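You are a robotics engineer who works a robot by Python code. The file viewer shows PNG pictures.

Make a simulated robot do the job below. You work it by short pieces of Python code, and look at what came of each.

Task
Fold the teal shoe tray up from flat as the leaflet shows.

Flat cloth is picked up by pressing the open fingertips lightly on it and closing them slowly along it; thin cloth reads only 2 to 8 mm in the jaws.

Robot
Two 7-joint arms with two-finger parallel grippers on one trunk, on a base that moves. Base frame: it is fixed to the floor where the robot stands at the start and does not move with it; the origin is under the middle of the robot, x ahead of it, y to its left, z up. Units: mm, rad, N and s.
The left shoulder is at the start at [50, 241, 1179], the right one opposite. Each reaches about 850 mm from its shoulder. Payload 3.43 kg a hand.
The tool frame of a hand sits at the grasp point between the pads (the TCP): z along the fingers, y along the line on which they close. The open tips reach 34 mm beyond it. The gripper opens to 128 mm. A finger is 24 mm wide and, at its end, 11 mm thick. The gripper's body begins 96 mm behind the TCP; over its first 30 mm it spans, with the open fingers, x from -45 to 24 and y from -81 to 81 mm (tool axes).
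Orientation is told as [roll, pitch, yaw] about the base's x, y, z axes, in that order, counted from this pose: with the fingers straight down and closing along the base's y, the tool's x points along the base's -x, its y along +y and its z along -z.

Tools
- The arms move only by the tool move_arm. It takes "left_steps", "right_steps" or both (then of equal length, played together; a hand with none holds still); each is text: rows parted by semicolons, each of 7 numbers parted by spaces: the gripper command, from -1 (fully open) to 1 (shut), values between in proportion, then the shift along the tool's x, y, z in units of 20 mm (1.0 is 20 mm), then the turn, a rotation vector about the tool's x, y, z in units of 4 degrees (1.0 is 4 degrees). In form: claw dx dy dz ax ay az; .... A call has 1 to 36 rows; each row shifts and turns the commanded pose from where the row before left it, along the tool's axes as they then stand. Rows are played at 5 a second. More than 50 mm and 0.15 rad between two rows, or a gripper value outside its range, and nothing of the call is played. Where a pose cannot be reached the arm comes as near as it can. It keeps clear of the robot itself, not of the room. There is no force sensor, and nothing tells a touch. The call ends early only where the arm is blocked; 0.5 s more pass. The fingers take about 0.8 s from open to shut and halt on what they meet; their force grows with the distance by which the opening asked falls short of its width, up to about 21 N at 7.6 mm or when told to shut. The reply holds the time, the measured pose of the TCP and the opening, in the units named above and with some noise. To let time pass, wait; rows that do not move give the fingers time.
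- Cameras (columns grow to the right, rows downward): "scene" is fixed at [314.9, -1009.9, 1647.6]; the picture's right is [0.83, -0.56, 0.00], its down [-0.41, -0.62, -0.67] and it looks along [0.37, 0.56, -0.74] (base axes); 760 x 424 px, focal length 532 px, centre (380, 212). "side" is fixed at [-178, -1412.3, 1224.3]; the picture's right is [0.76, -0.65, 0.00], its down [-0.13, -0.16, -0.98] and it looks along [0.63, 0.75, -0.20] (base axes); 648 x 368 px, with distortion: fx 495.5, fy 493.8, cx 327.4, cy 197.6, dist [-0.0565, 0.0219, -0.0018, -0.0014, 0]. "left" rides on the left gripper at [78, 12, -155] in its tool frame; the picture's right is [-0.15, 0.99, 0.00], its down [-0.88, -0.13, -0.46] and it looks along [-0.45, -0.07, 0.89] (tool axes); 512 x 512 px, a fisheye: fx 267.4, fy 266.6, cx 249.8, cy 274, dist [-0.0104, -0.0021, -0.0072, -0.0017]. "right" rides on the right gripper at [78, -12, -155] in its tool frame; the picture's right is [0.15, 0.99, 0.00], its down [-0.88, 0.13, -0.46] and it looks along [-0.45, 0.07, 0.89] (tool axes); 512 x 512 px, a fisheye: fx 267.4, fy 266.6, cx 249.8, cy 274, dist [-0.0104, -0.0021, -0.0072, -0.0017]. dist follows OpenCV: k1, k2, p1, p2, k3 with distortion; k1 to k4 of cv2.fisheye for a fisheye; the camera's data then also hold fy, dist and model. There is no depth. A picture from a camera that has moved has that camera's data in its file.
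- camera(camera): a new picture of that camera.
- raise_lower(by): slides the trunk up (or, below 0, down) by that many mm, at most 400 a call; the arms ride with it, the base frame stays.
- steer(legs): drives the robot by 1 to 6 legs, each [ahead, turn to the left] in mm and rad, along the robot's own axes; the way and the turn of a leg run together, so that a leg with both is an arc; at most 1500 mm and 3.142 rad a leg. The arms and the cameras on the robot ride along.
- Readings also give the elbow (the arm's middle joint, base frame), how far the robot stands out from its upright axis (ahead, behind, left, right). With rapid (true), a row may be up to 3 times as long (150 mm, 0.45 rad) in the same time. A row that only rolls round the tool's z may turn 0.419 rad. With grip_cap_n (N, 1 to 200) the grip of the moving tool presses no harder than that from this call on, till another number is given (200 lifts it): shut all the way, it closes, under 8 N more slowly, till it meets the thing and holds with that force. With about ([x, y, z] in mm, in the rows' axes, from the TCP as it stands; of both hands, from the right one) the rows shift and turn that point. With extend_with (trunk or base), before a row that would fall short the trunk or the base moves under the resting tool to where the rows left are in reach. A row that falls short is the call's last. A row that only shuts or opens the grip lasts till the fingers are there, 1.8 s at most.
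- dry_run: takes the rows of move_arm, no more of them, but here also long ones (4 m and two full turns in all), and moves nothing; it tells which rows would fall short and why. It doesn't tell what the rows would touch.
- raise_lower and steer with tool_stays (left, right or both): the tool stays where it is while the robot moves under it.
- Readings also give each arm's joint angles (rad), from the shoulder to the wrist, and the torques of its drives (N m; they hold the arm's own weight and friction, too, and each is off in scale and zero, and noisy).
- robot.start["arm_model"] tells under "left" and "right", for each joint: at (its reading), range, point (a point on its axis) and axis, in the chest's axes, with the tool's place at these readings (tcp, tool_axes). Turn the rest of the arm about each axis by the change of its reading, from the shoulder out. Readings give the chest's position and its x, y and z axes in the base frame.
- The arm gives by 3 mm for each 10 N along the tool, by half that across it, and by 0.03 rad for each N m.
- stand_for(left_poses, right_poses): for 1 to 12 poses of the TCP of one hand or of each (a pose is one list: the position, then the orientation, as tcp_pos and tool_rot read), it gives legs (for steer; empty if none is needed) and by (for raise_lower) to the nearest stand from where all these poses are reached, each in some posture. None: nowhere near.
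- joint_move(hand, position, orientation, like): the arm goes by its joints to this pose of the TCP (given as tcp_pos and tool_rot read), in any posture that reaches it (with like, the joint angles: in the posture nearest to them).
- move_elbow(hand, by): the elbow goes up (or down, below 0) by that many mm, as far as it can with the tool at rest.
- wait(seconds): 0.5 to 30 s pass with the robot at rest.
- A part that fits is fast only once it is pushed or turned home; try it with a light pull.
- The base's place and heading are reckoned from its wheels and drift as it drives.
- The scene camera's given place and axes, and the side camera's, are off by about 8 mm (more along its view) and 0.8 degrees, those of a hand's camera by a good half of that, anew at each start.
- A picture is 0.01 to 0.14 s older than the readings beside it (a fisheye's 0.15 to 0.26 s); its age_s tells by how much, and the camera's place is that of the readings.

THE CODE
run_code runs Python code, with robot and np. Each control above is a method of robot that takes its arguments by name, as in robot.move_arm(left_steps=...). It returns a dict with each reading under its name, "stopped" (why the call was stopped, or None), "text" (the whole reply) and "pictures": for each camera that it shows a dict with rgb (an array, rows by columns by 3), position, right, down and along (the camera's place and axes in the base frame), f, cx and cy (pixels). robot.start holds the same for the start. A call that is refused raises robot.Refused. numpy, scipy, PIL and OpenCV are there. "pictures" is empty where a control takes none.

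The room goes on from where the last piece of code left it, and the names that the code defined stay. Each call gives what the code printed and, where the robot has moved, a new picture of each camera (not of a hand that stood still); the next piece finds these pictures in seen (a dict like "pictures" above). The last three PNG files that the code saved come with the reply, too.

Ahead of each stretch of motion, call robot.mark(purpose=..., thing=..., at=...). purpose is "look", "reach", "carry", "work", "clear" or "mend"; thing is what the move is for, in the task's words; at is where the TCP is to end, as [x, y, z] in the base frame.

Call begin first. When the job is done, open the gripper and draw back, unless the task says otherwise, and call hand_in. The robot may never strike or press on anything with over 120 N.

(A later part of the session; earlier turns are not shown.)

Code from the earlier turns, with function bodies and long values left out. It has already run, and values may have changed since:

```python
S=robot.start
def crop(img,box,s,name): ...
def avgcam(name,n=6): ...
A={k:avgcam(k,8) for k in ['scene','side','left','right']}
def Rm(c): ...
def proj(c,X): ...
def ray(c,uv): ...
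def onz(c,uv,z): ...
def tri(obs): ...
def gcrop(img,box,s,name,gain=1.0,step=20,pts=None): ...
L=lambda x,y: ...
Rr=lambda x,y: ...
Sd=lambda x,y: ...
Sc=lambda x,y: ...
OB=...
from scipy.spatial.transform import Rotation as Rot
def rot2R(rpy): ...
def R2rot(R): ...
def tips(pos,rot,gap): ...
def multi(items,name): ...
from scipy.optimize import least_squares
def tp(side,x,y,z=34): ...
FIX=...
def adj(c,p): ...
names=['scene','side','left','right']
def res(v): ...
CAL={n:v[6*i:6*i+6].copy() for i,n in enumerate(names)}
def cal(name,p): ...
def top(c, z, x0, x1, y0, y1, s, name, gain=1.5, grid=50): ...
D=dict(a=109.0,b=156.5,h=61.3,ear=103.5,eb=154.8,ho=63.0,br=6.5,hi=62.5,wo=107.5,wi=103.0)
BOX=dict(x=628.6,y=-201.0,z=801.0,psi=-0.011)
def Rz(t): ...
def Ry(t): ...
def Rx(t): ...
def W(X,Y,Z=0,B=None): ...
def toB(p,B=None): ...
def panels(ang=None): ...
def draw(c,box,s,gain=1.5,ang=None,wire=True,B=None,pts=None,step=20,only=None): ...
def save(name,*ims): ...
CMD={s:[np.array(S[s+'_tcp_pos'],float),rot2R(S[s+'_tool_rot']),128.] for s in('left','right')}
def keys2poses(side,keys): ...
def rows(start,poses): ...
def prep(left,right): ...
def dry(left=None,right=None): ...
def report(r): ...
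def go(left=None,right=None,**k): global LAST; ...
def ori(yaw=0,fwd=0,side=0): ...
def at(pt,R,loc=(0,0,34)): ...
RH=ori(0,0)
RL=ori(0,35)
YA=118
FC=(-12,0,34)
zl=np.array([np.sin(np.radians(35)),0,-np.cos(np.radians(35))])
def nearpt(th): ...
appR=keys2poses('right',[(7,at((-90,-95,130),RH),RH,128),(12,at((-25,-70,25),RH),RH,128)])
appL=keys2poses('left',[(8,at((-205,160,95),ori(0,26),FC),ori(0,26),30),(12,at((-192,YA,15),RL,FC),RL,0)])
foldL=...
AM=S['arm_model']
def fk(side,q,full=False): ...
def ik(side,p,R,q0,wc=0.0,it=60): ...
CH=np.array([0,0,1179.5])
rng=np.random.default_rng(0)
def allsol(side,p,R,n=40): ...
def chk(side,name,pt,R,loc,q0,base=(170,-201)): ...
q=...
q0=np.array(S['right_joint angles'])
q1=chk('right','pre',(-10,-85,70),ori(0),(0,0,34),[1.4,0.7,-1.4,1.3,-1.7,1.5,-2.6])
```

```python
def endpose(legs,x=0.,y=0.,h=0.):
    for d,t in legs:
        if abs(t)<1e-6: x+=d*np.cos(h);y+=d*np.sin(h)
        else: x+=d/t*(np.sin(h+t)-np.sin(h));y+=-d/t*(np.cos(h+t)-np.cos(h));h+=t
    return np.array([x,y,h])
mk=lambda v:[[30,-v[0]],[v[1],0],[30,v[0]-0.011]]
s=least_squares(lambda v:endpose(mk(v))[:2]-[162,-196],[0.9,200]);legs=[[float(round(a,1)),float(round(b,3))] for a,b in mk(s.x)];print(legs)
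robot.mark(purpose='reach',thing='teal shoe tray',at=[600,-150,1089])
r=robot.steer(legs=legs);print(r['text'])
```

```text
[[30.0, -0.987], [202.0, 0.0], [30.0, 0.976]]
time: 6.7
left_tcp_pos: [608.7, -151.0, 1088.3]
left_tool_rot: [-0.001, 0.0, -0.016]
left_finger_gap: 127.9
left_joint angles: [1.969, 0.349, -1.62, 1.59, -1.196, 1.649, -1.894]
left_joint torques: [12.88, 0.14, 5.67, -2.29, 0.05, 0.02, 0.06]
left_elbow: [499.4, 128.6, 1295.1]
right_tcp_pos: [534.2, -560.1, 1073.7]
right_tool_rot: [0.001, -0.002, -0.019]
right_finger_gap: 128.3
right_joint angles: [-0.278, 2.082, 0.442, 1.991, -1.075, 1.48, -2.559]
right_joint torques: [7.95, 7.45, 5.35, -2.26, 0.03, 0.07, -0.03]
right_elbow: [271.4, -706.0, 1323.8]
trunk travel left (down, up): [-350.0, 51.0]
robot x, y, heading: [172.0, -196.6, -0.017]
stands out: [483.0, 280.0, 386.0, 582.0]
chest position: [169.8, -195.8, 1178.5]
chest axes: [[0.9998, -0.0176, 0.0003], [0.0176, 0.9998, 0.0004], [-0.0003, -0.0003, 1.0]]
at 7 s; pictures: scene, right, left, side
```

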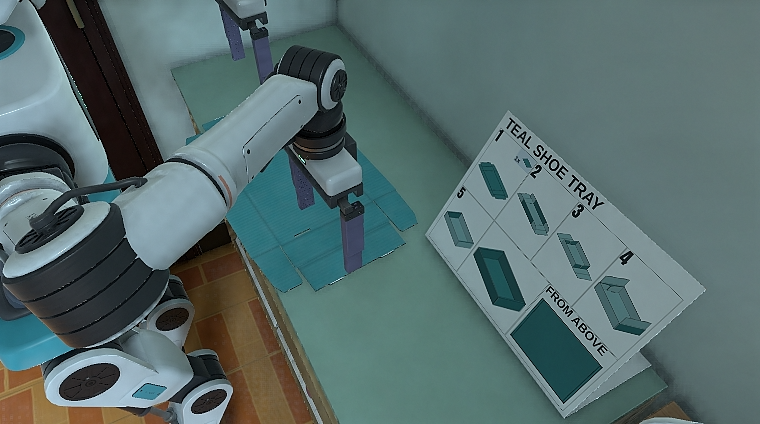

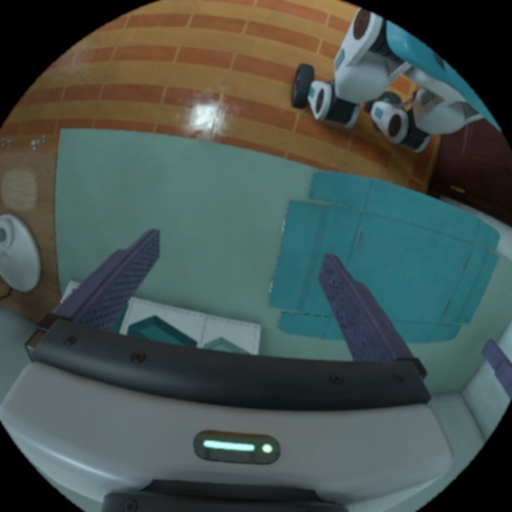

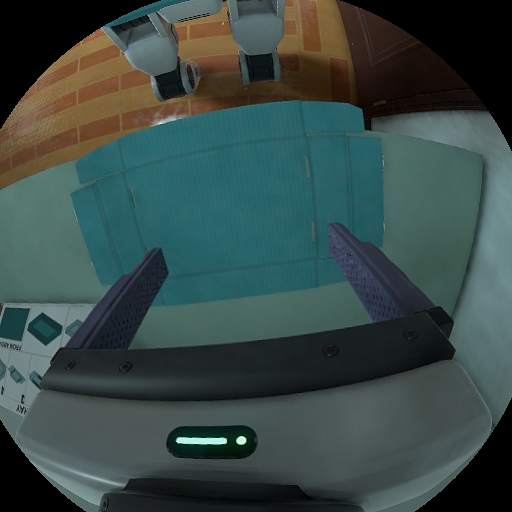

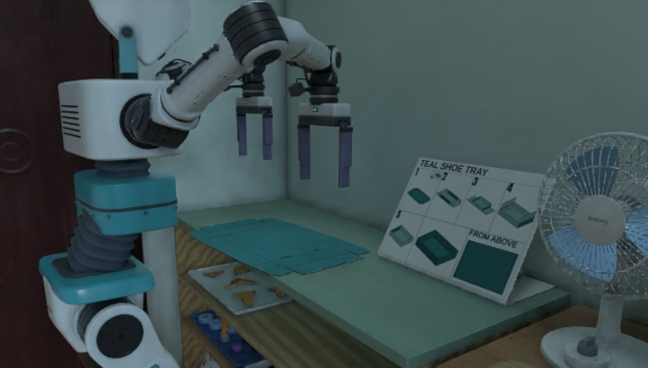

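```python
RS=r
for s_ in('left','right'): CMD[s_]=[np.array(r[s_+'_tcp_pos'],float),rot2R(r[s_+'_tool_rot']),128.]
def avgcam(name,n=4):
    ps=[robot.camera(camera=name)['pictures'][name] for i in range(n)]
    q=dict(ps[-1]);q['rgb']=np.clip(np.mean([p['rgb'] for p in ps],0),0,255).astype(np.uint8)
    for k in('position','right','down','along'): q[k]=np.mean([p[k] for p in ps],0)
    return q
A2={k:avgcam(k,6) for k in names}
save('a.png',draw(cal('left',A2['left']),(60,90,400,320),4.5,1.7))
save('b.png',draw(cal('right',A2['right']),(260,160,510,350),5))
save('c.png',draw(cal('side',A2['side']),(225,130,365,200),8,1.7,wire=False,pts=np.r_[tips(r['left_tcp_pos'],r['left_tool_rot'],128),tips(r['right_tcp_pos'],r['right_tool_rot'],128)]))
```

```text
at 7 s; pictures: a.png, b.png, c.png
```

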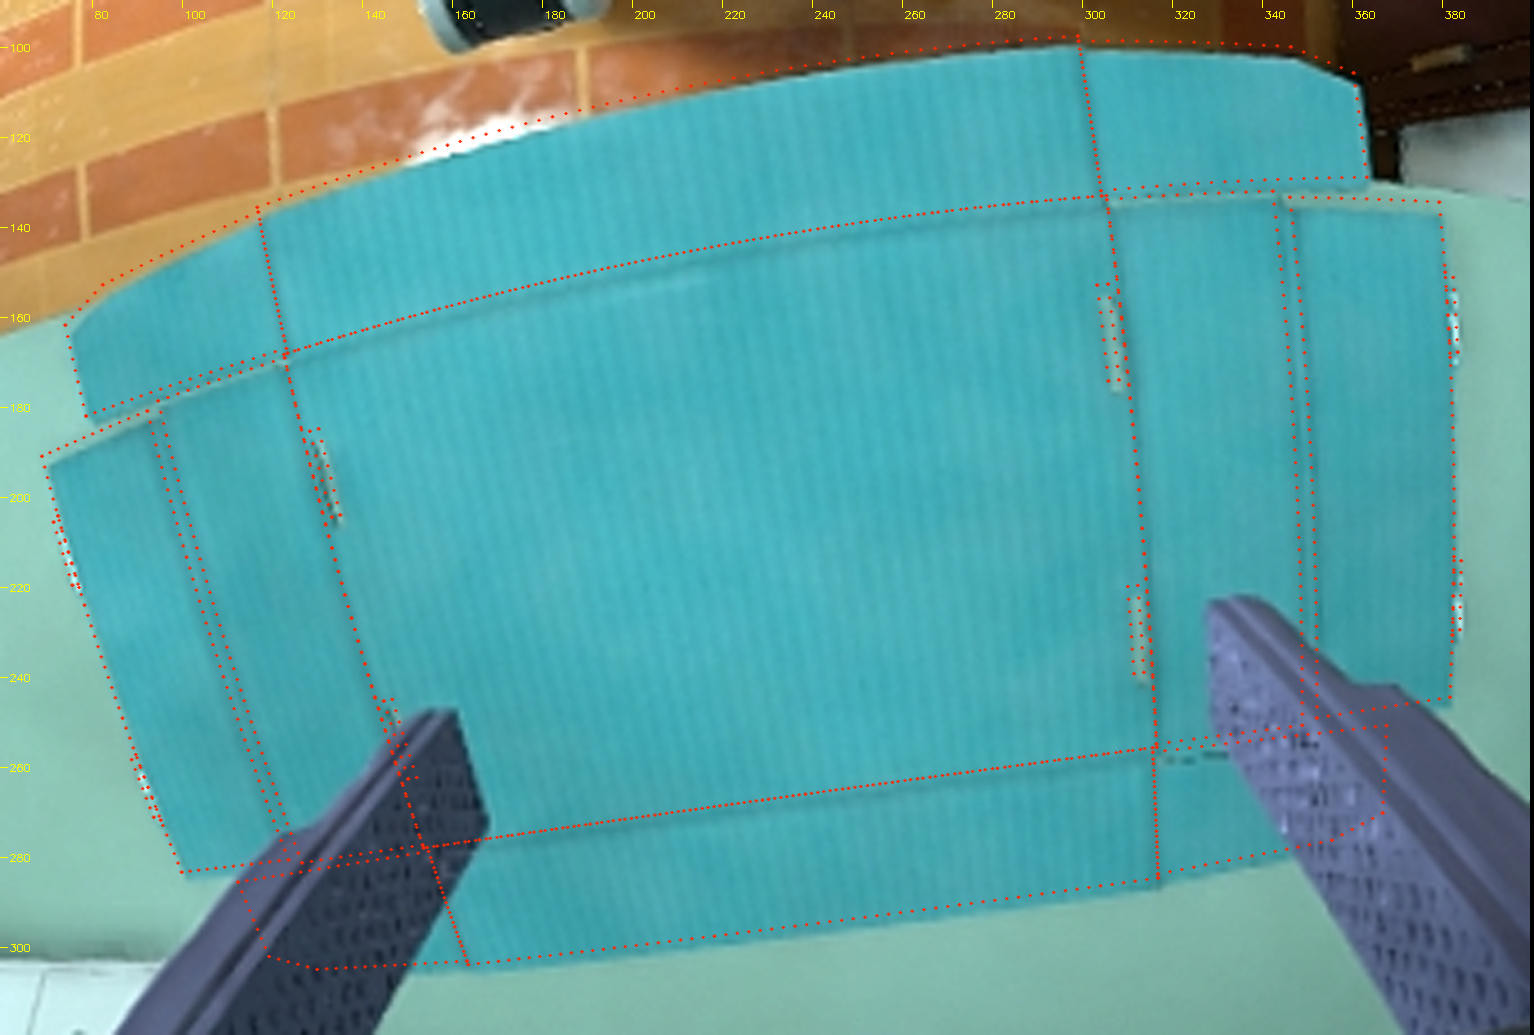

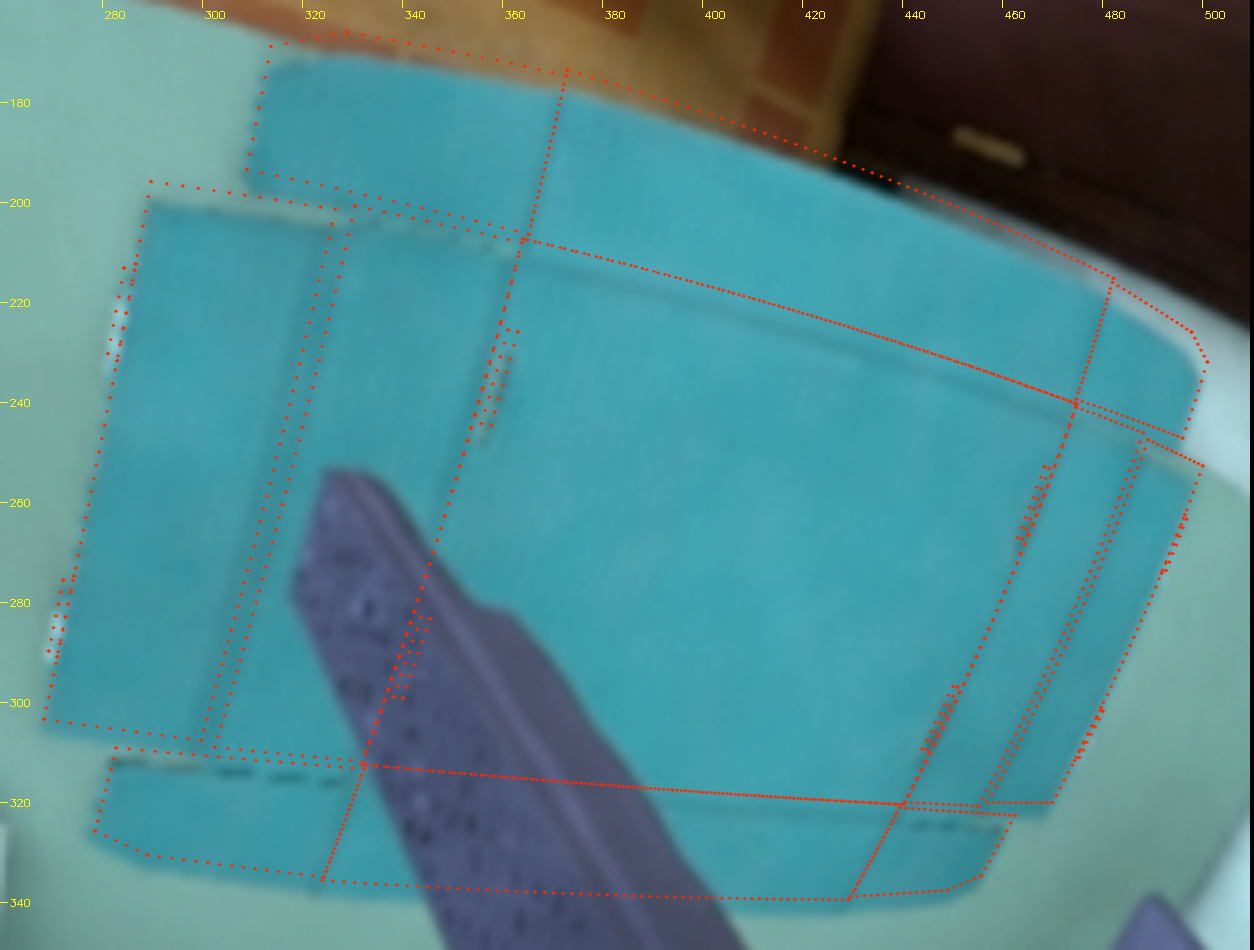

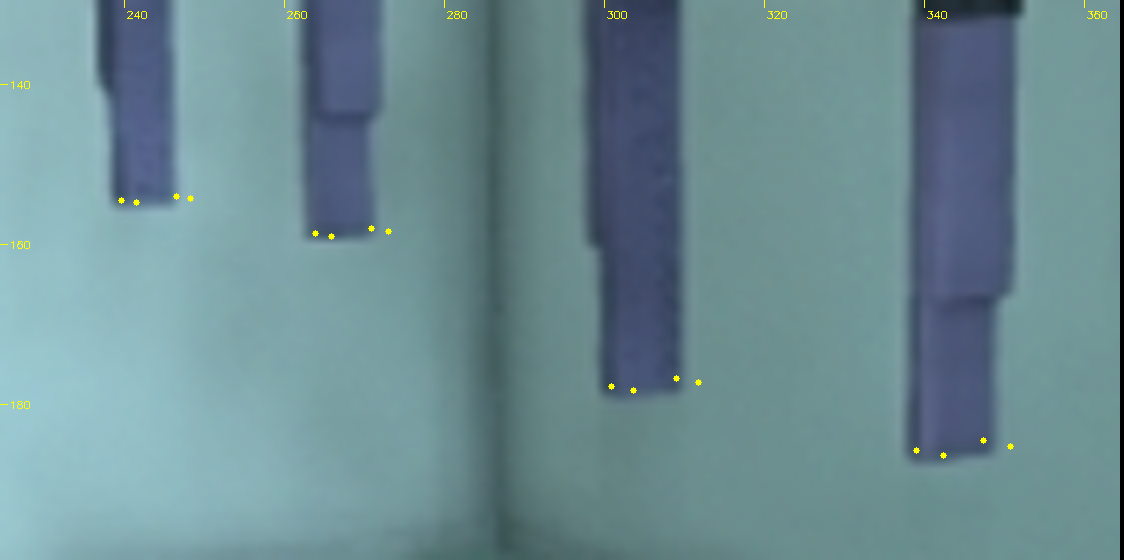

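```python
for nm in('left','right'):
    ps=[robot.camera(camera=nm)['pictures'][nm] for i in range(5)]
    print(np.array([np.r_[p['position'],p['along']] for p in ps]))
    for rd,pc in((S,S['pictures'][nm]),(S,A[nm]),(RS,RS['pictures'][nm]),(RS,A2[nm])):
        R=rot2R(rd[nm+'_tool_rot']);print(nm,(R.T@(pc['position']-np.array(rd[nm+'_tcp_pos']))).round(1),(R.T@pc['along']).round(4),(R.T@pc['right']).round(4))
print(robot.camera(camera='left').keys())
```

```text
[[ 5.3180e+02 -1.3820e+02  1.2423e+03  4.5040e-01 -7.5700e-02 -8.8970e-01]
 [ 5.3180e+02 -1.3820e+02  1.2423e+03  4.5040e-01 -7.5700e-02 -8.8970e-01]
 [ 5.3180e+02 -1.3820e+02  1.2423e+03  4.5040e-01 -7.5700e-02 -8.8970e-01]
 [ 5.3180e+02 -1.3820e+02  1.2423e+03  4.5040e-01 -7.5700e-02 -8.8970e-01]
 [ 5.3180e+02 -1.3820e+02  1.2423e+03  4.5040e-01 -7.5700e-02 -8.8970e-01]]
Traceback (most recent call last):
  File "code14", line 5, in <module>
    for rd,pc in((S,S['pictures'][nm]),(S,A[nm]),(RS,RS['pictures'][nm]),(RS,A2[nm])):
                                                     ~~~~~~~~~~~~~~^^^^
KeyError: 'left'
at 7 s; pictures: none, as the robot has not moved
```

```python
for nm in('left','right'):
    for rd,pc in((S,S['pictures'][nm]),(S,A[nm]),(RS,A2[nm]),(RS,seen.get(nm,A2[nm]))):
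        R=rot2R(rd[nm+'_tool_rot']);print(nm,(R.T@(pc['position']-np.array(rd[nm+'_tcp_pos']))).round(1),(R.T@pc['along']).round(4),(R.T@pc['right']).round(4))
x=robot.camera(camera='left');print(x.keys(),RS['pictures'].keys(),seen.keys())
for nm in('left','right'):
    for rd in (S,RS):
        p,R=fk(nm,rd[nm+'_joint angles']);Cx=np.array(rd['chest axes']).T
        print(nm,(Cx@p+rd['chest position']).round(1),(Cx.T@p+rd['chest position']).round(1),rd[nm+'_tcp_pos'])
```

```text
left [  76.1   10.8 -154.5] [-0.4528 -0.0692  0.8889] [-0.1472  0.9892  0.002 ]
left [  76.1   10.8 -154.5] [-0.4528 -0.0692  0.8889] [-0.1472  0.9892  0.002 ]
left [  77.1   11.4 -154. ] [-0.4516 -0.0676  0.8898] [-0.1461  0.9893  0.001 ]
left [  77.1   11.4 -154. ] [-0.4516 -0.0676  0.8898] [-0.1461  0.9893  0.001 ]
right [  76.7  -12.9 -156.6] [-0.4486  0.0697  0.891 ] [ 0.1482  0.989  -0.0027]
right [  76.7  -12.9 -156.6] [-0.4486  0.0697  0.891 ] [ 0.1482  0.989  -0.0027]
right [  76.8  -11.1 -154.2] [-0.4496  0.0668  0.8908] [1.468e-01 9.892e-01 1.000e-04]
right [  76.8  -11.1 -154.2] [-0.4496  0.0668  0.8908] [1.468e-01 9.892e-01 1.000e-04]
dict_keys(['stopped', 'text', 'taken', 'pictures']) dict_keys([]) dict_keys(['scene', 'right', 'left', 'side'])
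left [ 437.9   52.1 1089.6] [ 437.9   52.1 1089.6] [436.9, 52.1, 1088.8]
left [ 608.9 -152.5 1088.7] [ 607.  -137.2 1088.4] [608.7, -151.0, 1088.3]
right [ 371.4 -357.2 1073.6] [ 371.4 -357.2 1073.6] [370.6, -357.3, 1071.9]
right [ 534.7 -560.  1072.8] [ 547.2 -547.  1072.8] [534.2, -560.1, 1073.7]
at 7 s; pictures: none, as the robot has not moved
```

```python
from scipy.ndimage import map_coordinates, gaussian_filter1d
def flatlines():
    a,b,h=D['a'],D['b'],D['h'];e=b+D['ho']+D['br']+D['hi'];L=[]
    for s in(-1,1):
        L.append(('c',(s*a,-145,0),(s*a,145,0)))
        L.append(('e',(s*(a+h),-145,0),(s*(a+h),145,0)))
        for x0,x1 in((-100,-82),(-34,34),(82,100)):
            L.append(('c',(x0,s*b,0),(x1,s*b,0)));L.append(('e',(x0,s*e,0),(x1,s*e,0)))
        for t in(-1,1):
            L.append(('c',(t*(a+8),s*D['eb'],0),(t*(a+h-6),s*D['eb'],0)))
            L.append(('e',(t*(a+10),s*(D['eb']+D['ear']),0),(t*(a+40),s*(D['eb']+D['ear']),0)))
    return L
def WW(P,B): return np.array([B['x'],B['y'],B['z']])+np.asarray(P,float)@Rz(B['psi']).T
def measure(c,B,L,w=6,step=9):
    im=c['rgb'].astype(np.float32);teal=(im[...,2]-im[...,0])/(im.sum(2)+20);lum=np.log(im[...,1]+im[...,2]+5);gr=(im[...,1]-im[...,0])/(im.sum(2)+20);out=[]
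    for li,(kind,p,q) in enumerate(L):
        p=np.array(p,float);q=np.array(q,float);ln=np.linalg.norm(q-p);n=max(2,int(ln/step))
        for t in (np.arange(n)+.5)/n:
            X=p+(q-p)*t;u=proj(c,WW([X,X+(q-p)/ln],B));tv=u[1]-u[0];tv/=np.linalg.norm(tv);nv=np.array([-tv[1],tv[0]]);u=u[0]
            if not(10<u[0]<im.shape[1]-10 and 10<u[1]<im.shape[0]-10):continue
            s=np.arange(-w-3,w+3.01,.25);G=u+s[:,None,None]*nv+np.arange(-2,2.1)[None,:,None]*tv
            f=lambda I:map_coordinates(I,[G[...,1],G[...,0]],order=1).mean(1)
            T=f(teal);g=f(gr)
            if kind=='c':
                if g.min()<0.13:continue
                l=f(lum);d=gaussian_filter1d(l,4,order=2)
                sc=d[12:-12];i=np.argmax(sc)
                if sc[i]*16<0.006:continue
            else:
                if max(g[:6].mean(),g[-6:].mean())<0.15:continue
                d=np.abs(gaussian_filter1d(T,3,order=1));sc=d[12:-12];i=np.argmax(sc)
                if abs(T[:6].mean()-T[-6:].mean())<0.08:continue
            if i in(0,len(sc)-1):continue
            out.append((li,t,u+nv*s[12+i],nv))
    return out
EXT={'left':(np.array([78,12,-155.]),np.array([[-0.1475,0.9891,0],[-0.880,-0.1312,-0.4565],[-0.4515,-0.0675,0.8897]])),
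     'right':(np.array([78,-12,-155.]),np.array([[0.1475,0.9891,0],[-0.880,0.1312,-0.4565],[-0.4515,0.0675,0.8897]]))}
def toolpose(nm,c):
    t,M=EXT[nm];R=Rm(c).T@M;u,_,vt=np.linalg.svd(R);R=u@vt;return np.array(c['position'])-R@t,R
def nomcam(nm,c):
    q=dict(c);q['position']=EXT[nm][0];q['right'],q['down'],q['along']=EXT[nm][1];return q
FING={'left':[((11.3,-64,34),(161.0,246.8)),((-11.3,-64,34),(168.4,272.7)),((11.3,64,34),(327.3,223.0)),((-11.3,64,34),(328.2,251.5))],
'right':[((11.3,-64,34),(159.5,229.8)),((-11.3,-64,34),(159.0,257.0)),((11.3,64,34),(323.5,252.8)),((-11.3,64,34),(317.2,278.8))]}
BOX0=dict(BOX);BOX1=dict(BOX,x=BOX['x']+4.5)
VIEWS=[('left',A['left'],0),('right',A['right'],0),('scene',A['scene'],0),('left',A2['left'],1),('right',A2['right'],1)]
def bundle(VIEWS,w=5):
    global BOX0,BOX1
    Bs=[BOX0,BOX1];M=[measure(cal(n,c),Bs[e],flatlines(),w) for n,c,e in VIEWS];print([len(m) for m in M])
    dk=['a','b','h','hi','ear','eb'];D0=dict(D)
    def unpack(v): return [dict(x=v[18+3*e],y=v[19+3*e],psi=v[20+3*e],z=v[24]) for e in(0,1)]
    cn=['left','right','scene']
    def f(v):
        B=unpack(v);r=[]
        for i,k in enumerate(dk):D[k]=v[25+i]
        L=flatlines();P0=np.array([l[1] for l in L],float);P1=np.array([l[2] for l in L],float)
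        for j,((n,c,e),m) in enumerate(zip(VIEWS,M)):
            i=cn.index(n);dv=v[31+6*j:37+6*j];cc=adj(c,v[6*i:6*i+6]+dv)
            li=np.array([x[0] for x in m]);t=np.array([x[1] for x in m])[:,None]
            u=proj(cc,WW(P0[li]*(1-t)+P1[li]*t,B[e]))
            r+=list(((u-np.array([x[2] for x in m]))*np.array([x[3] for x in m])).sum(1)/0.7)
            r+=list(dv/np.array([.4,.4,.4,.001,.001,.001]))
        for i,n in enumerate(cn):
            s=.55 if i<2 else 1
            r+=list(v[6*i:6*i+3]/(np.array([6,6,10])*s))+list(v[6*i+3:6*i+6]/(0.011*s))
            if i<2:
                cc=adj(nomcam(n,A[n]),v[6*i:6*i+6])
                for X,uv in FING[n]: r+=list((proj(cc,X)[0]-uv)/0.7)
        for c_,X,uv in FIX:
            if c_=='scene': r+=list((proj(adj(A['scene'],v[12:18]),X+[.5,0,1.4])[0]-uv)/1.2)
        r+=list((v[25:31]-[D0[k] for k in dk])/2)
        return np.array(r)
    v0=np.r_[CAL['left'],CAL['right'],CAL['scene'],[BOX0[k] for k in('x','y','psi')],[BOX1[k] for k in('x','y','psi')],BOX0['z'],[D[k] for k in dk],np.zeros(6*len(VIEWS))]
    xs=np.r_[np.tile([1,1,1,.002,.002,.002],3),1,1,.002,1,1,.002,np.ones(7),np.tile([1,1,1,.002,.002,.002],len(VIEWS))]
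    s=least_squares(f,v0,x_scale=xs,loss='soft_l1');v=s.x;f(v)
    for i,n in enumerate(cn):CAL[n]=v[6*i:6*i+6].copy();print(n,CAL[n].round(4))
    BOX0,BOX1=unpack(v);sd=np.sqrt(np.diag(np.linalg.inv(s.jac.T@s.jac)))
    print(BOX0,BOX1,{k:round(D[k],1) for k in dk},'rms',np.sqrt(np.mean(s.fun**2)).round(2),'sd',sd[21:25].round(3));print(v[31:].reshape(-1,6).round(4))
bundle(VIEWS,5);bundle(VIEWS,2.5);BOX=dict(BOX1)
```

```text
[109, 82, 204, 190, 146]
left [ 5.3293e+00  3.3516e+00  4.3710e+00 -4.0000e-04  7.2000e-03 -1.0000e-04]
right [ 7.1670e+00 -2.3620e-01  1.1749e+00 -3.6000e-03 -1.7000e-03  1.7000e-03]
scene [-5.1195e+00 -1.7596e+00  7.1749e+00  1.2000e-02 -7.7000e-03 -3.6000e-03]
{'x': np.float64(626.5756474259124), 'y': np.float64(-203.2506776971094), 'psi': np.float64(-0.01264416518284969), 'z': np.float64(802.7218721536921)} {'x': np.float64(634.7903282766666), 'y': np.float64(-203.35780011709852), 'psi': np.float64(-0.01408173323017808), 'z': np.float64(802.7218721536921)} {'a': np.float64(108.2), 'b': np.float64(157.2), 'h': np.float64(62.8), 'hi': np.float64(60.5), 'ear': np.float64(104.2), 'eb': np.float64(153.9)} rms 0.55 sd [1.066 0.719 0.002 1.314]
[[-6.720e-02 -3.214e-01  3.175e-01 -1.200e-03 -3.000e-04 -2.000e-04]
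 [ 5.910e-02  1.865e-01  3.900e-03  4.000e-04  2.000e-04 -1.000e-04]
 [-3.900e-03  6.260e-02  1.110e-02  4.000e-04 -1.000e-04  1.000e-04]
 [ 8.920e-02  1.427e-01 -3.846e-01  7.000e-04  6.000e-04  1.000e-04]
 [-8.800e-02 -1.460e-02 -1.190e-02 -3.000e-04 -1.000e-04  1.000e-04]]
[118, 85, 204, 192, 162]
left [ 5.3255e+00  3.3938e+00  4.3828e+00 -6.0000e-04  7.3000e-03 -6.0000e-04]
right [ 7.1149e+00 -1.5850e-01  1.2130e+00 -4.0000e-03 -1.9000e-03  1.9000e-03]
scene [-5.3631e+00 -1.7448e+00  7.5469e+00  1.2000e-02 -7.7000e-03 -3.6000e-03]
{'x': np.float64(626.3913285082665), 'y': np.float64(-203.22333740060319), 'psi': np.float64(-0.01288915652839909), 'z': np.float64(802.757155371626)} {'x': np.float64(634.6078056385621), 'y': np.float64(-203.3374073524772), 'psi': np.float64(-0.014522678821627845), 'z': np.float64(802.757155371626)} {'a': np.float64(108.1), 'b': np.float64(157.2), 'h': np.float64(62.8), 'hi': np.float64(60.4), 'ear': np.float64(104.2), 'eb': np.float64(153.9)} rms 0.49 sd [1.013 0.715 0.002 1.284]
[[-7.260e-02 -2.980e-01  2.833e-01 -1.000e-03 -4.000e-04 -2.000e-04]
 [ 5.920e-02  1.848e-01  2.270e-02  4.000e-04  2.000e-04 -1.000e-04]
 [-1.360e-02  6.200e-02  8.300e-03  4.000e-04 -1.000e-04  1.000e-04]
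 [ 8.720e-02  1.167e-01 -3.405e-01  6.000e-04  7.000e-04  0.000e+00]
 [-8.970e-02  5.100e-03 -2.450e-02 -2.000e-04 -2.000e-04  1.000e-04]]
at 7 s; pictures: none, as the robot has not moved
```

```python
def reframe(c,Ba,Bb):
    q=dict(c);Q=Rz(Bb['psi']-Ba['psi']);q['position']=W(*toB(c['position'],Ba),B=Bb)
    for k in('right','down','along'):q[k]=Q@c[k]
    return q
BOXS=dict(x=628.6,y=-201.0,z=801.0,psi=-0.011)
def cal(name,p):
    q=adj(p,CAL[name])
    if name=='scene':q=reframe(q,BOX0,BOX1)
    if name=='side':q=reframe(q,BOXS,BOX1)
    return q
D['ho']=62.5;D['hi']=60.9
for s_ in('left','right'):
    p,R=toolpose(s_,A2[s_]);print(p,CMD[s_][0]);CMD[s_]=[(p+CMD[s_][0])/2,CMD[s_][1],128.]
RL=ori(90,22);YA=128;PN=(0,64,34);PF=(0,-64,34)
zl=np.array([np.sin(np.radians(22)),0,-np.cos(np.radians(22))]);npad=np.array([np.cos(np.radians(22)),0,np.sin(np.radians(22))])
def nearpt(th):
    t=np.radians(th); u=np.array([-np.cos(t),0,np.sin(t)]); n=np.array([np.sin(t),0,np.cos(t)])
    o=np.array([-D['a'],YA,-1.])
    if th<=68: return o+62.8*u-1.0*n+zl*np.interp(th,[0,68],[28,14])-npad*np.interp(th,[0,68],[3,0])
    return o+48.8*u-1.0*n
appL=keys2poses('left',[(8,at((-165,118,110),ori(55,14),PN),ori(55,14),128),(14,at((-186,YA,12),RL,PN),RL,128)])
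foldL=[(at((-176,YA,-12),RL,PN),RL,128)]+[(at(nearpt(t),RL,PN),RL,128) for t in range(0,121,10)]
d=dry(appL+foldL)
```

```text
[ 609.60701561 -151.63392727 1087.32065325] [ 608.7 -151.  1088.3]
[ 535.10179109 -559.34816047 1072.69632729] [ 534.2 -560.1 1073.7]
every row is in reach
at 7 s; pictures: scene, side
```

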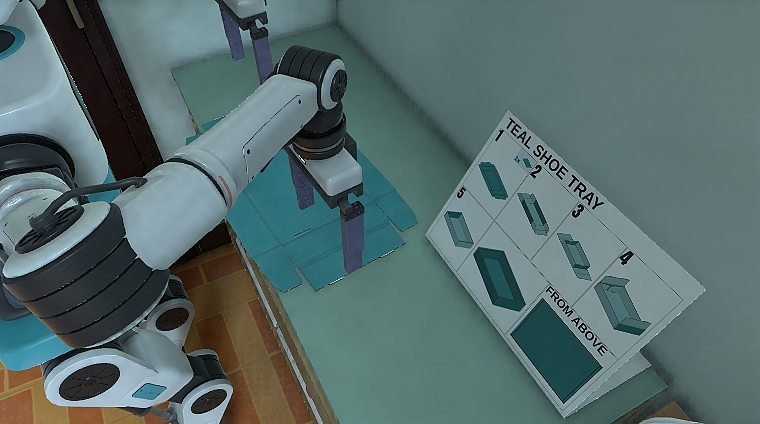

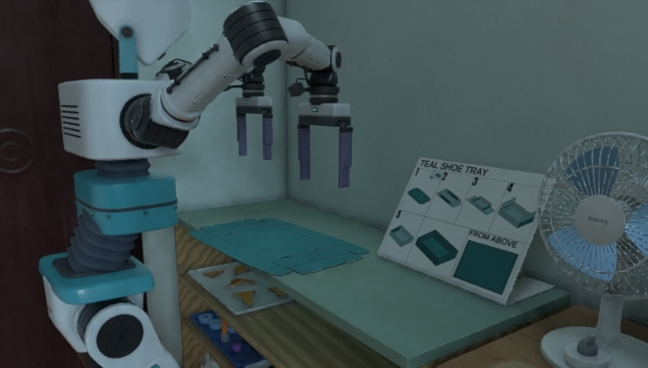

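```python
L3=lambda p:[float(round(x,1)) for x in p]
robot.mark(purpose='reach',thing='near long wall of the teal shoe tray',at=L3(appL[-1][0]))
r=go(left=appL);print(r['pictures'].keys())
RH=ori(0);pre=at((-5,-85,80),RH)
robot.mark(purpose='reach',thing='floor of the teal shoe tray',at=L3(at((0,-80,0),RH)))
r=robot.joint_move(hand='right',position=L3(pre),orientation=[float(x) for x in R2rot(RH)],like=[1.45,0.47,-1.62,1.72,-1.65,1.5,-1.9])
CMD['right']=[pre,RH,128.];report(r)
```

```text
left tcp [497.4 -73.  870. ] rot [-0.384, 0.003, 1.561] gap 127.9 | err [ 0.3  0.3 -0.3] [-0.003  0.     0.005] | tip(box) [-126.3  128.3   35.7]
    q [1.691, 0.569, -2.1, 2.482, -2.25, 1.37, 0.48] tau [9.58, -0.2, 4.14, 1.14, -0.19, 0.05, 0.03] elbow [493.3, 190.8, 1201.2]
right tcp [ 535.  -558.4 1071.6] rot [0.001, -0.002, -0.019] gap 128.3 | err [ 0.3  1.3 -1.6] [0. 0. 0.] | tip(box) [ -94.4 -356.4  234.8]
    q [-0.276, 2.08, 0.442, 1.991, -1.073, 1.482, -2.56] tau [7.31, 8.16, 5.51, -2.77, 0.06, 0.1, -0.01] elbow [272.6, -702.8, 1325.6]
t 9.9 stopped None chest [169.6, -195.0, 1177.9]
dict_keys([])
left tcp [496.9 -73.8 870.3] rot [-0.383, 0.001, 1.554] gap 127.9 | err [-0.2 -0.5  0. ] [-0.001  0.001 -0.002] | tip(box) [-126.9  127.5   36. ]
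    q [1.707, 0.56, -2.105, 2.482, -2.239, 1.361, 0.483] tau [8.78, -0.86, 3.91, 0.73, -0.37, 0.13, 0.06] elbow [497.2, 189.0, 1202.6]
right tcp [ 629.1 -287.9  916.3] rot [-0.002, 0.001, -0.016] gap 128.3 | err [ 0.7  0.4 -0.5] [-0.002  0.001 -0.001] | tip(box) [ -4.3 -84.7  79.5]
    q [1.504, 0.454, -1.56, 1.669, -1.634, 1.559, -1.929] tau [13.49, -0.46, 6.9, -0.07, 0.05, 0.05, -0.02] elbow [498.5, -557.6, 1159.0]
t 14.2 stopped None chest [170.3, -194.1, 1178.1]
at 14 s; pictures: scene, right, left, side
```

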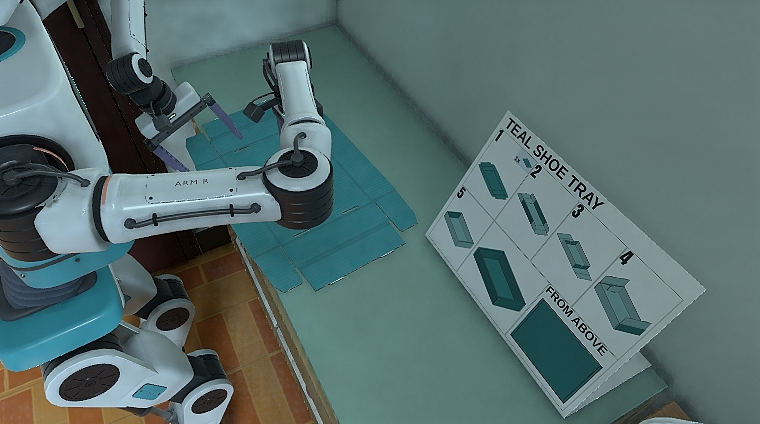

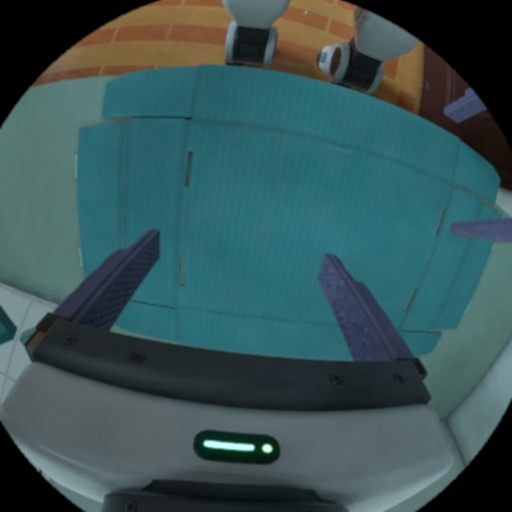

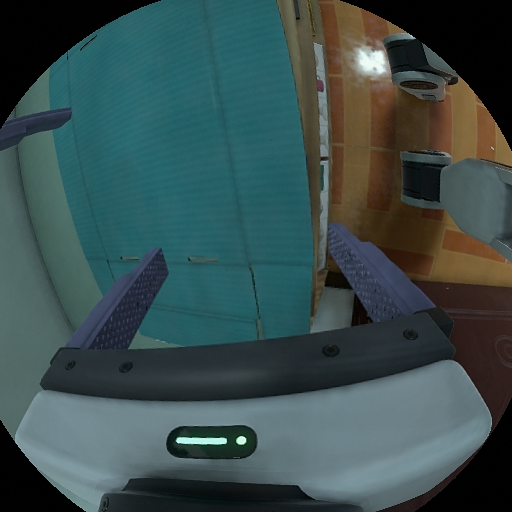

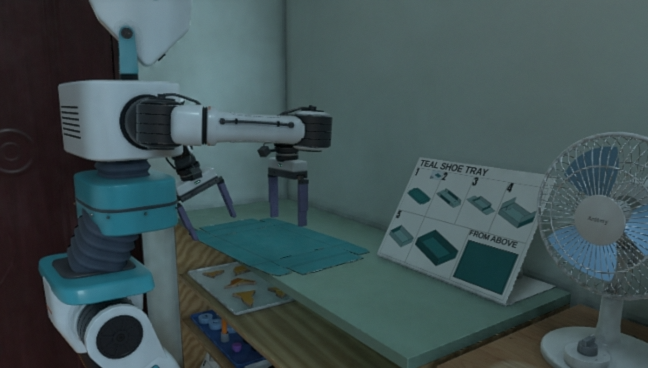

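```python
A3={k:avgcam(k,4) for k in ('left','right')}
VIEWS+=[('left',A3['left'],1),('right',A3['right'],1)]
bundle(VIEWS,5);bundle(VIEWS,2.5);BOX=dict(BOX1)
save('a.png',draw(cal('left',A3['left']),(30,0,400,360),3.5,1.6))
save('b.png',draw(cal('right',A3['right']),(60,50,512,370),3.3))
```

```text
[111, 82, 201, 190, 161, 131, 177]
left [4.6812e+00 3.0478e+00 3.3987e+00 6.0000e-04 3.7000e-03 6.0000e-04]
right [ 7.7624e+00 -8.1540e-01  7.5390e-01 -1.6000e-03  5.0000e-04  3.1000e-03]
scene [-2.9322e+00 -2.7535e+00  1.5914e+00  1.3100e-02 -8.1000e-03 -1.6000e-03]
{'x': np.float64(628.8464299386563), 'y': np.float64(-203.2547241755029), 'psi': np.float64(-0.011704601206083855), 'z': np.float64(800.225034587106)} {'x': np.float64(635.9803915591776), 'y': np.float64(-200.9194951658195), 'psi': np.float64(-0.012359555861512128), 'z': np.float64(800.225034587106)} {'a': np.float64(108.9), 'b': np.float64(158.0), 'h': np.float64(63.3), 'hi': np.float64(61.7), 'ear': np.float64(104.5), 'eb': np.float64(154.8)} rms 0.7 sd [0.642 0.486 0.002 0.897]
[[ 8.0000e-02 -3.1530e-01  2.6200e-01 -1.0000e-03 -5.0000e-04 -3.0000e-04]
 [-2.8000e-02  8.6100e-02  1.8300e-02  1.0000e-04  5.0000e-04  0.0000e+00]
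 [ 6.1900e-02  9.6700e-02  2.3500e-02  7.0000e-04 -5.0000e-04  2.0000e-04]
 [ 1.4152e+00  1.1350e-01 -1.2370e-01  1.0000e-03 -2.0000e-04 -4.0000e-04]
 [ 5.2600e-02  7.2500e-02 -8.2100e-02 -1.0000e-04 -1.5000e-03  2.0000e-04]
 [-4.2620e-01 -3.0750e-01 -4.3320e-01 -6.0000e-04  7.0000e-04  7.0000e-04]
 [ 1.4000e-03 -4.8250e-01 -2.2000e-02 -3.0000e-04  5.0000e-04 -2.0000e-04]]
[117, 84, 75, 192, 162, 135, 176]
left [ 4.7872e+00  3.1471e+00  3.3947e+00 -0.0000e+00  4.1000e-03  4.0000e-04]
right [ 7.7622e+00 -7.5250e-01  7.4380e-01 -2.2000e-03  7.0000e-04  2.8000e-03]
scene [-8.6522e+00 -7.2110e-01  3.2907e+00  9.2000e-03 -1.6800e-02 -2.9000e-03]
{'x': np.float64(628.4491068615747), 'y': np.float64(-203.44727526326437), 'psi': np.float64(-0.012184042746908466), 'z': np.float64(800.121915153061)} {'x': np.float64(635.8866548803594), 'y': np.float64(-200.9930960176567), 'psi': np.float64(-0.012721172035464667), 'z': np.float64(800.121915153061)} {'a': np.float64(108.9), 'b': np.float64(158.0), 'h': np.float64(63.4), 'hi': np.float64(61.8), 'ear': np.float64(104.6), 'eb': np.float64(154.8)} rms 0.55 sd [0.648 0.493 0.002 0.91 ]
[[ 7.9800e-02 -3.6520e-01  1.9900e-01 -1.1000e-03 -5.0000e-04 -4.0000e-04]
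 [-7.0400e-02  6.3000e-03 -3.7700e-02 -1.0000e-04  5.0000e-04 -1.0000e-04]
 [ 1.4730e-01 -2.2900e-02  6.0000e-02 -0.0000e+00 -3.4000e-03 -0.0000e+00]
 [ 1.3505e+00  1.1660e-01 -9.7300e-02  1.2000e-03 -2.0000e-04 -4.0000e-04]
 [ 2.7200e-02  5.4700e-02 -1.1620e-01 -1.0000e-04 -1.5000e-03  2.0000e-04]
 [-3.6440e-01 -3.3190e-01 -3.9220e-01 -8.0000e-04  6.0000e-04  7.0000e-04]
 [ 3.0200e-02 -4.9140e-01  5.2500e-02 -2.0000e-04  6.0000e-04 -1.0000e-04]]
at 14 s; pictures: a.png, b.png
```

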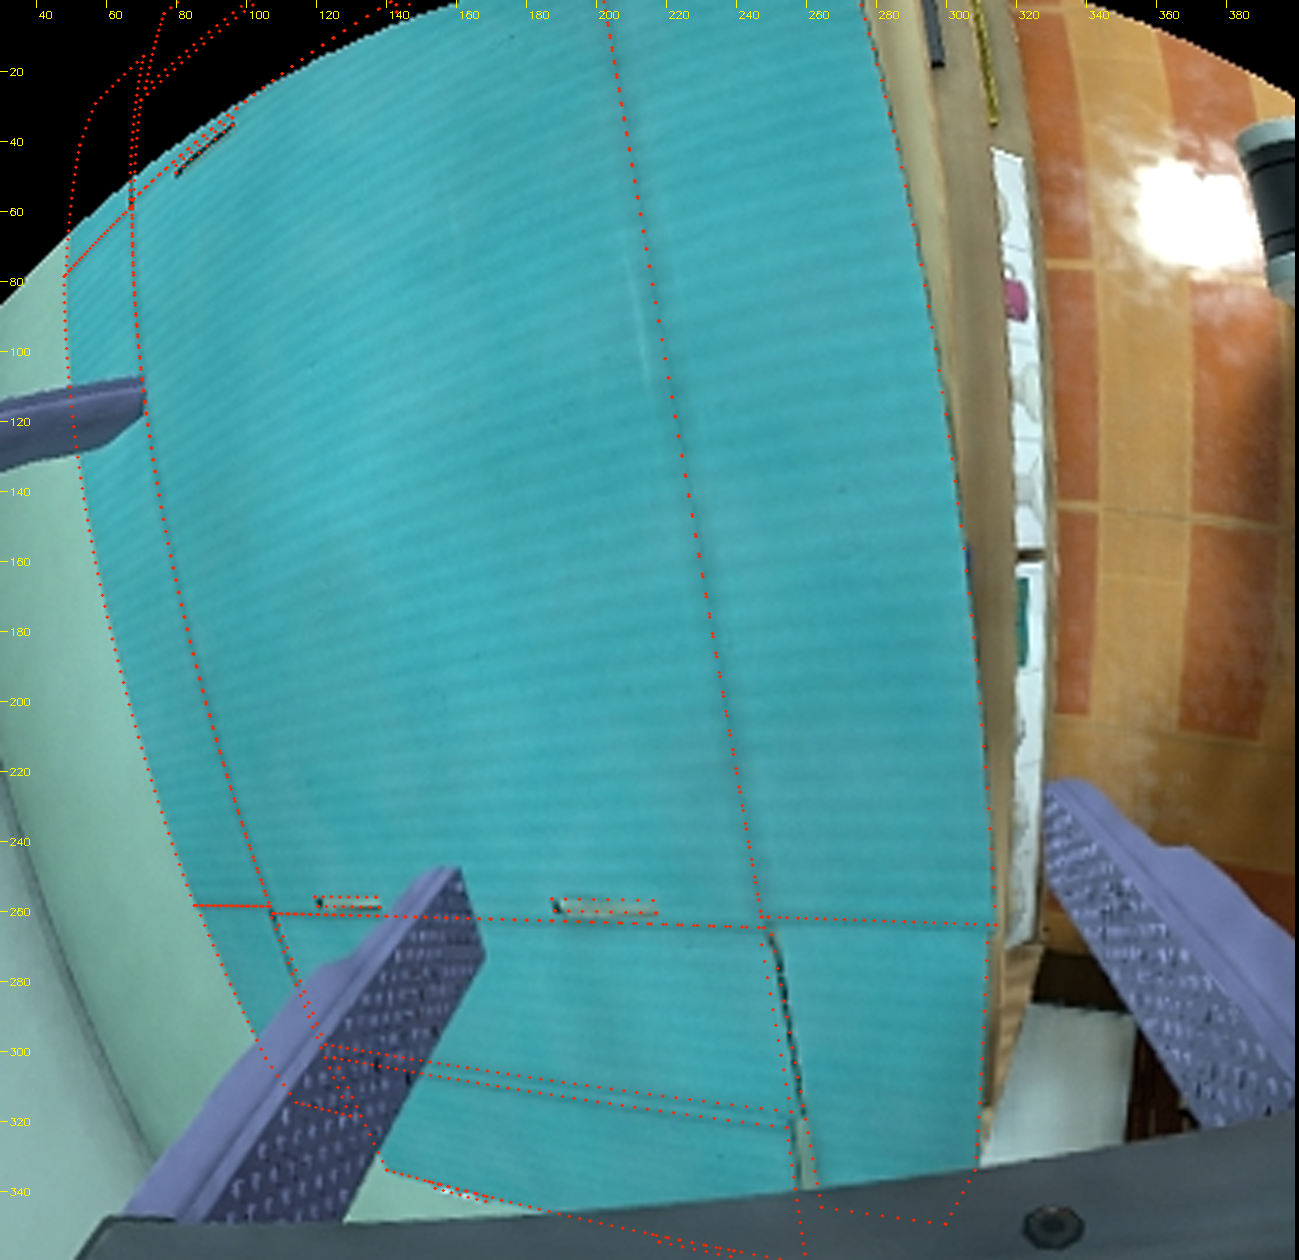

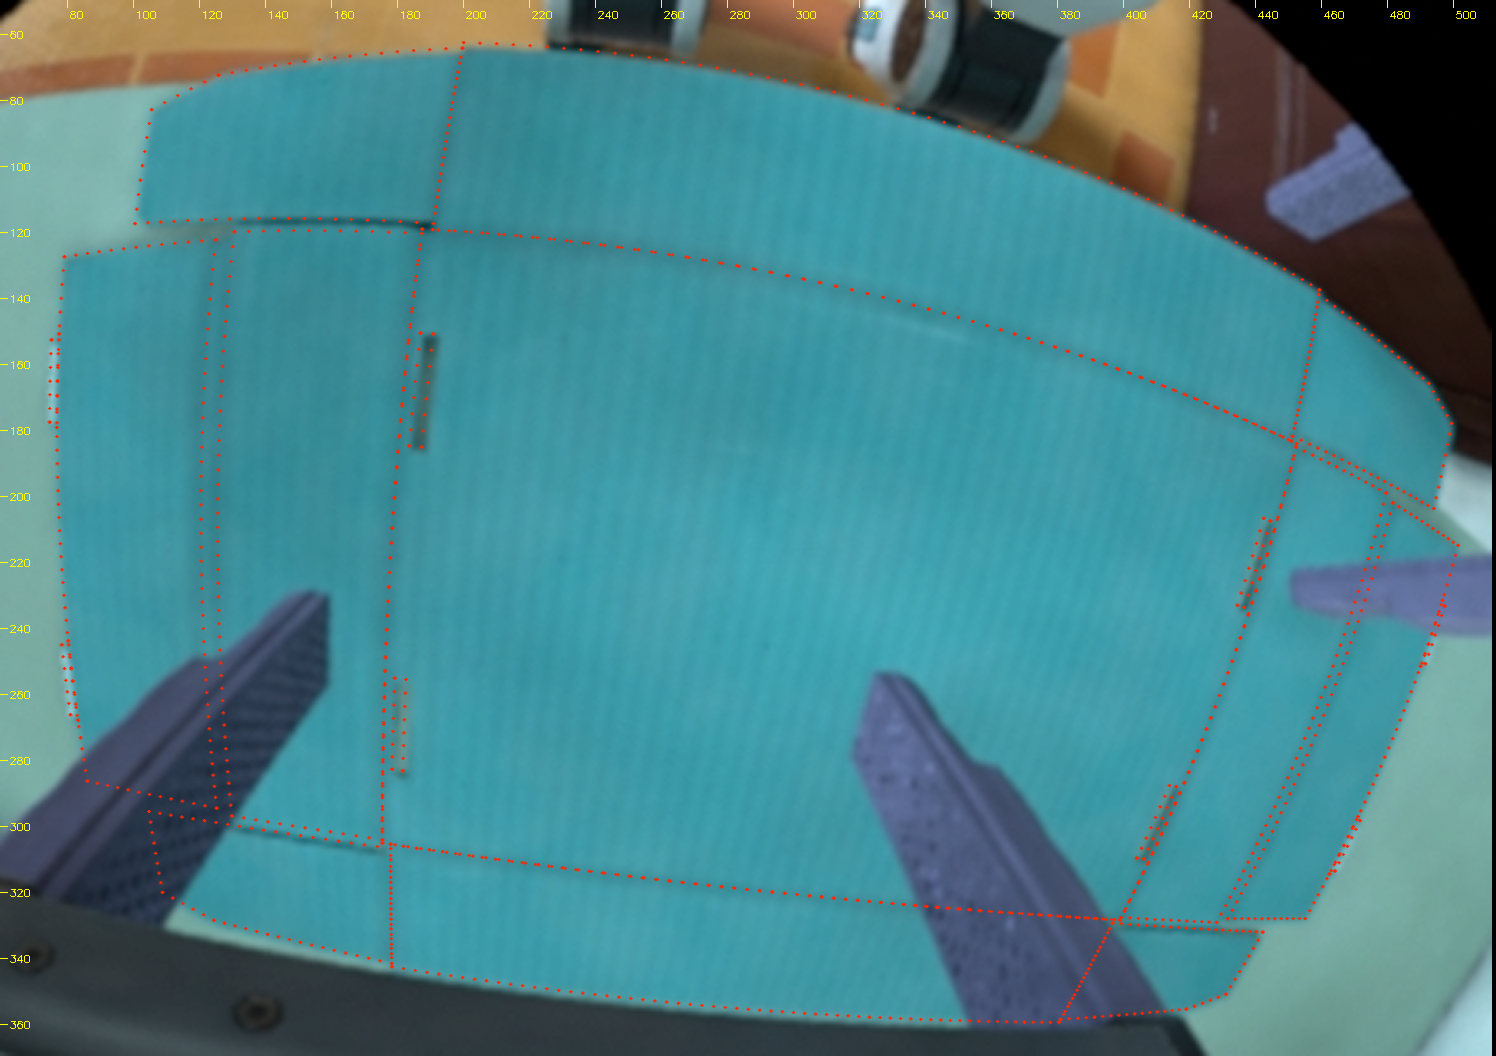

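```python
# fixed cameras, refitted straight in the present frame
def refit(name):
    a,b,h=D['a'],D['b'],D['h'];e=b+D['ho']+D['br']+D['hi'];E=D['eb']+D['ear']
    M={'NL':(-a,b-1),'NR':(-a,-b+1),'FL':(a,b-1),'FR':(a,-b+1),'wNL':(-a-h,D['eb']),'wNR':(-a-h,-D['eb']),'iNL':(-103,e),'iNR':(-103,-e),'iFL':(103,e),'iFR':(103,-e),'eNL':(-a-4,E),'eNR':(-a-4,-E)}
    ob=[(W(*M[k],0,B=BOX1),OB[k][name]) for k in M if name in OB[k]]+[(W(*toB(X+[.5,0,.7],BOX0),B=BOX1),uv) for c_,X,uv in FIX if c_==name]
    c0=reframe(A[name],BOX0,BOX1)
    f=lambda v:np.r_[np.concatenate([(proj(adj(c0,v),X)[0]-uv)/.6 for X,uv in ob]),v[:3]/[6,6,10],v[3:]/.011]
    s=least_squares(f,np.zeros(6),x_scale=[1,1,1,.002,.002,.002]);print(name,s.x.round(4),np.sqrt(np.mean(s.fun**2)).round(2));return adj(c0,s.x)
FIXC={n:refit(n) for n in('scene','side')}
def cal(name,p):
    if name in FIXC: return dict(FIXC[name],rgb=p['rgb'])
    return adj(p,CAL[name])
RH=ori(0);RL=ori(90,22)
def nearpt(th):
    t=np.radians(th); u=np.array([-np.cos(t),0,np.sin(t)]); n=np.array([np.sin(t),0,np.cos(t)])
    o=np.array([-D['a'],YA,-1.])
    if th<=68: return o+63.2*u-1.0*n+zl*np.interp(th,[0,68],[28,14])-npad*np.interp(th,[0,68],[3,0])
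    return o+49.2*u-1.0*n
pr=keys2poses('right',[(4,at((0,-78,10),RH),RH,128),(8,at((0,-78,-3.5),RH),RH,128)])
pl=keys2poses('left',[(4,at((-180,YA,-14),RL,PN),RL,128),(8,at(nearpt(0),RL,PN),RL,128)])
robot.mark(purpose='reach',thing='floor of the teal shoe tray',at=L3(pr[-1][0]))
r=go(pl,pr)
def truepose(nm,n=1):
    c=robot.camera(camera=nm)['pictures'][nm];p,R=toolpose(nm,c);return p,R
for nm in('left','right'):
    p,R=truepose(nm);print(nm,(p-CMD[nm][0]).round(1),Rot.from_matrix(R@CMD[nm][1].T).as_rotvec().round(4))
```

```text
scene [ 7.0100e-02 -6.2000e+00 -2.2983e+00  1.8000e-02 -6.3000e-03 -4.7000e-03] 0.96
side [-2.0420e-01 -2.2563e+00 -5.1178e+00 -5.6000e-03  1.2000e-03  1.1000e-03] 0.47
left tcp [519.1 -71.3 827. ] rot [-0.383, 0.001, 1.554] gap 127.9 | err [-0.6  0.2  0.5] [-0.001  0.001 -0.004] | tip(box) [-105.7  128.1   -4.7]
    q [1.609, 0.559, -2.189, 2.347, -2.375, 1.274, 0.443] tau [10.15, 0.32, 4.58, 1.69, -0.21, 0.05, 0.01] elbow [500.2, 194.0, 1179.1]
right tcp [ 634.6 -278.9  837.4] rot [0.0, 0.001, -0.016] gap 128.3 | err [-0.3  0.1  6.8] [ 0.     0.001 -0.003] | tip(box) [ -0.3 -77.9   3.3]
    q [1.368, 0.396, -1.641, 1.559, -1.758, 1.422, -1.96] tau [9.85, -0.08, 3.31, 0.43, -0.19, -0.68, 0.01] elbow [502.3, -544.1, 1122.6]
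t 16.3 stopped None chest [169.8, -195.0, 1181.4]
left [ 0.2  2.7 -0.9] [-0.0013  0.0009 -0.0008]
right [ 0.6 -0.3  6.6] [-0.0018  0.0007 -0.0037]
at 16 s; pictures: scene, right, left, side
```

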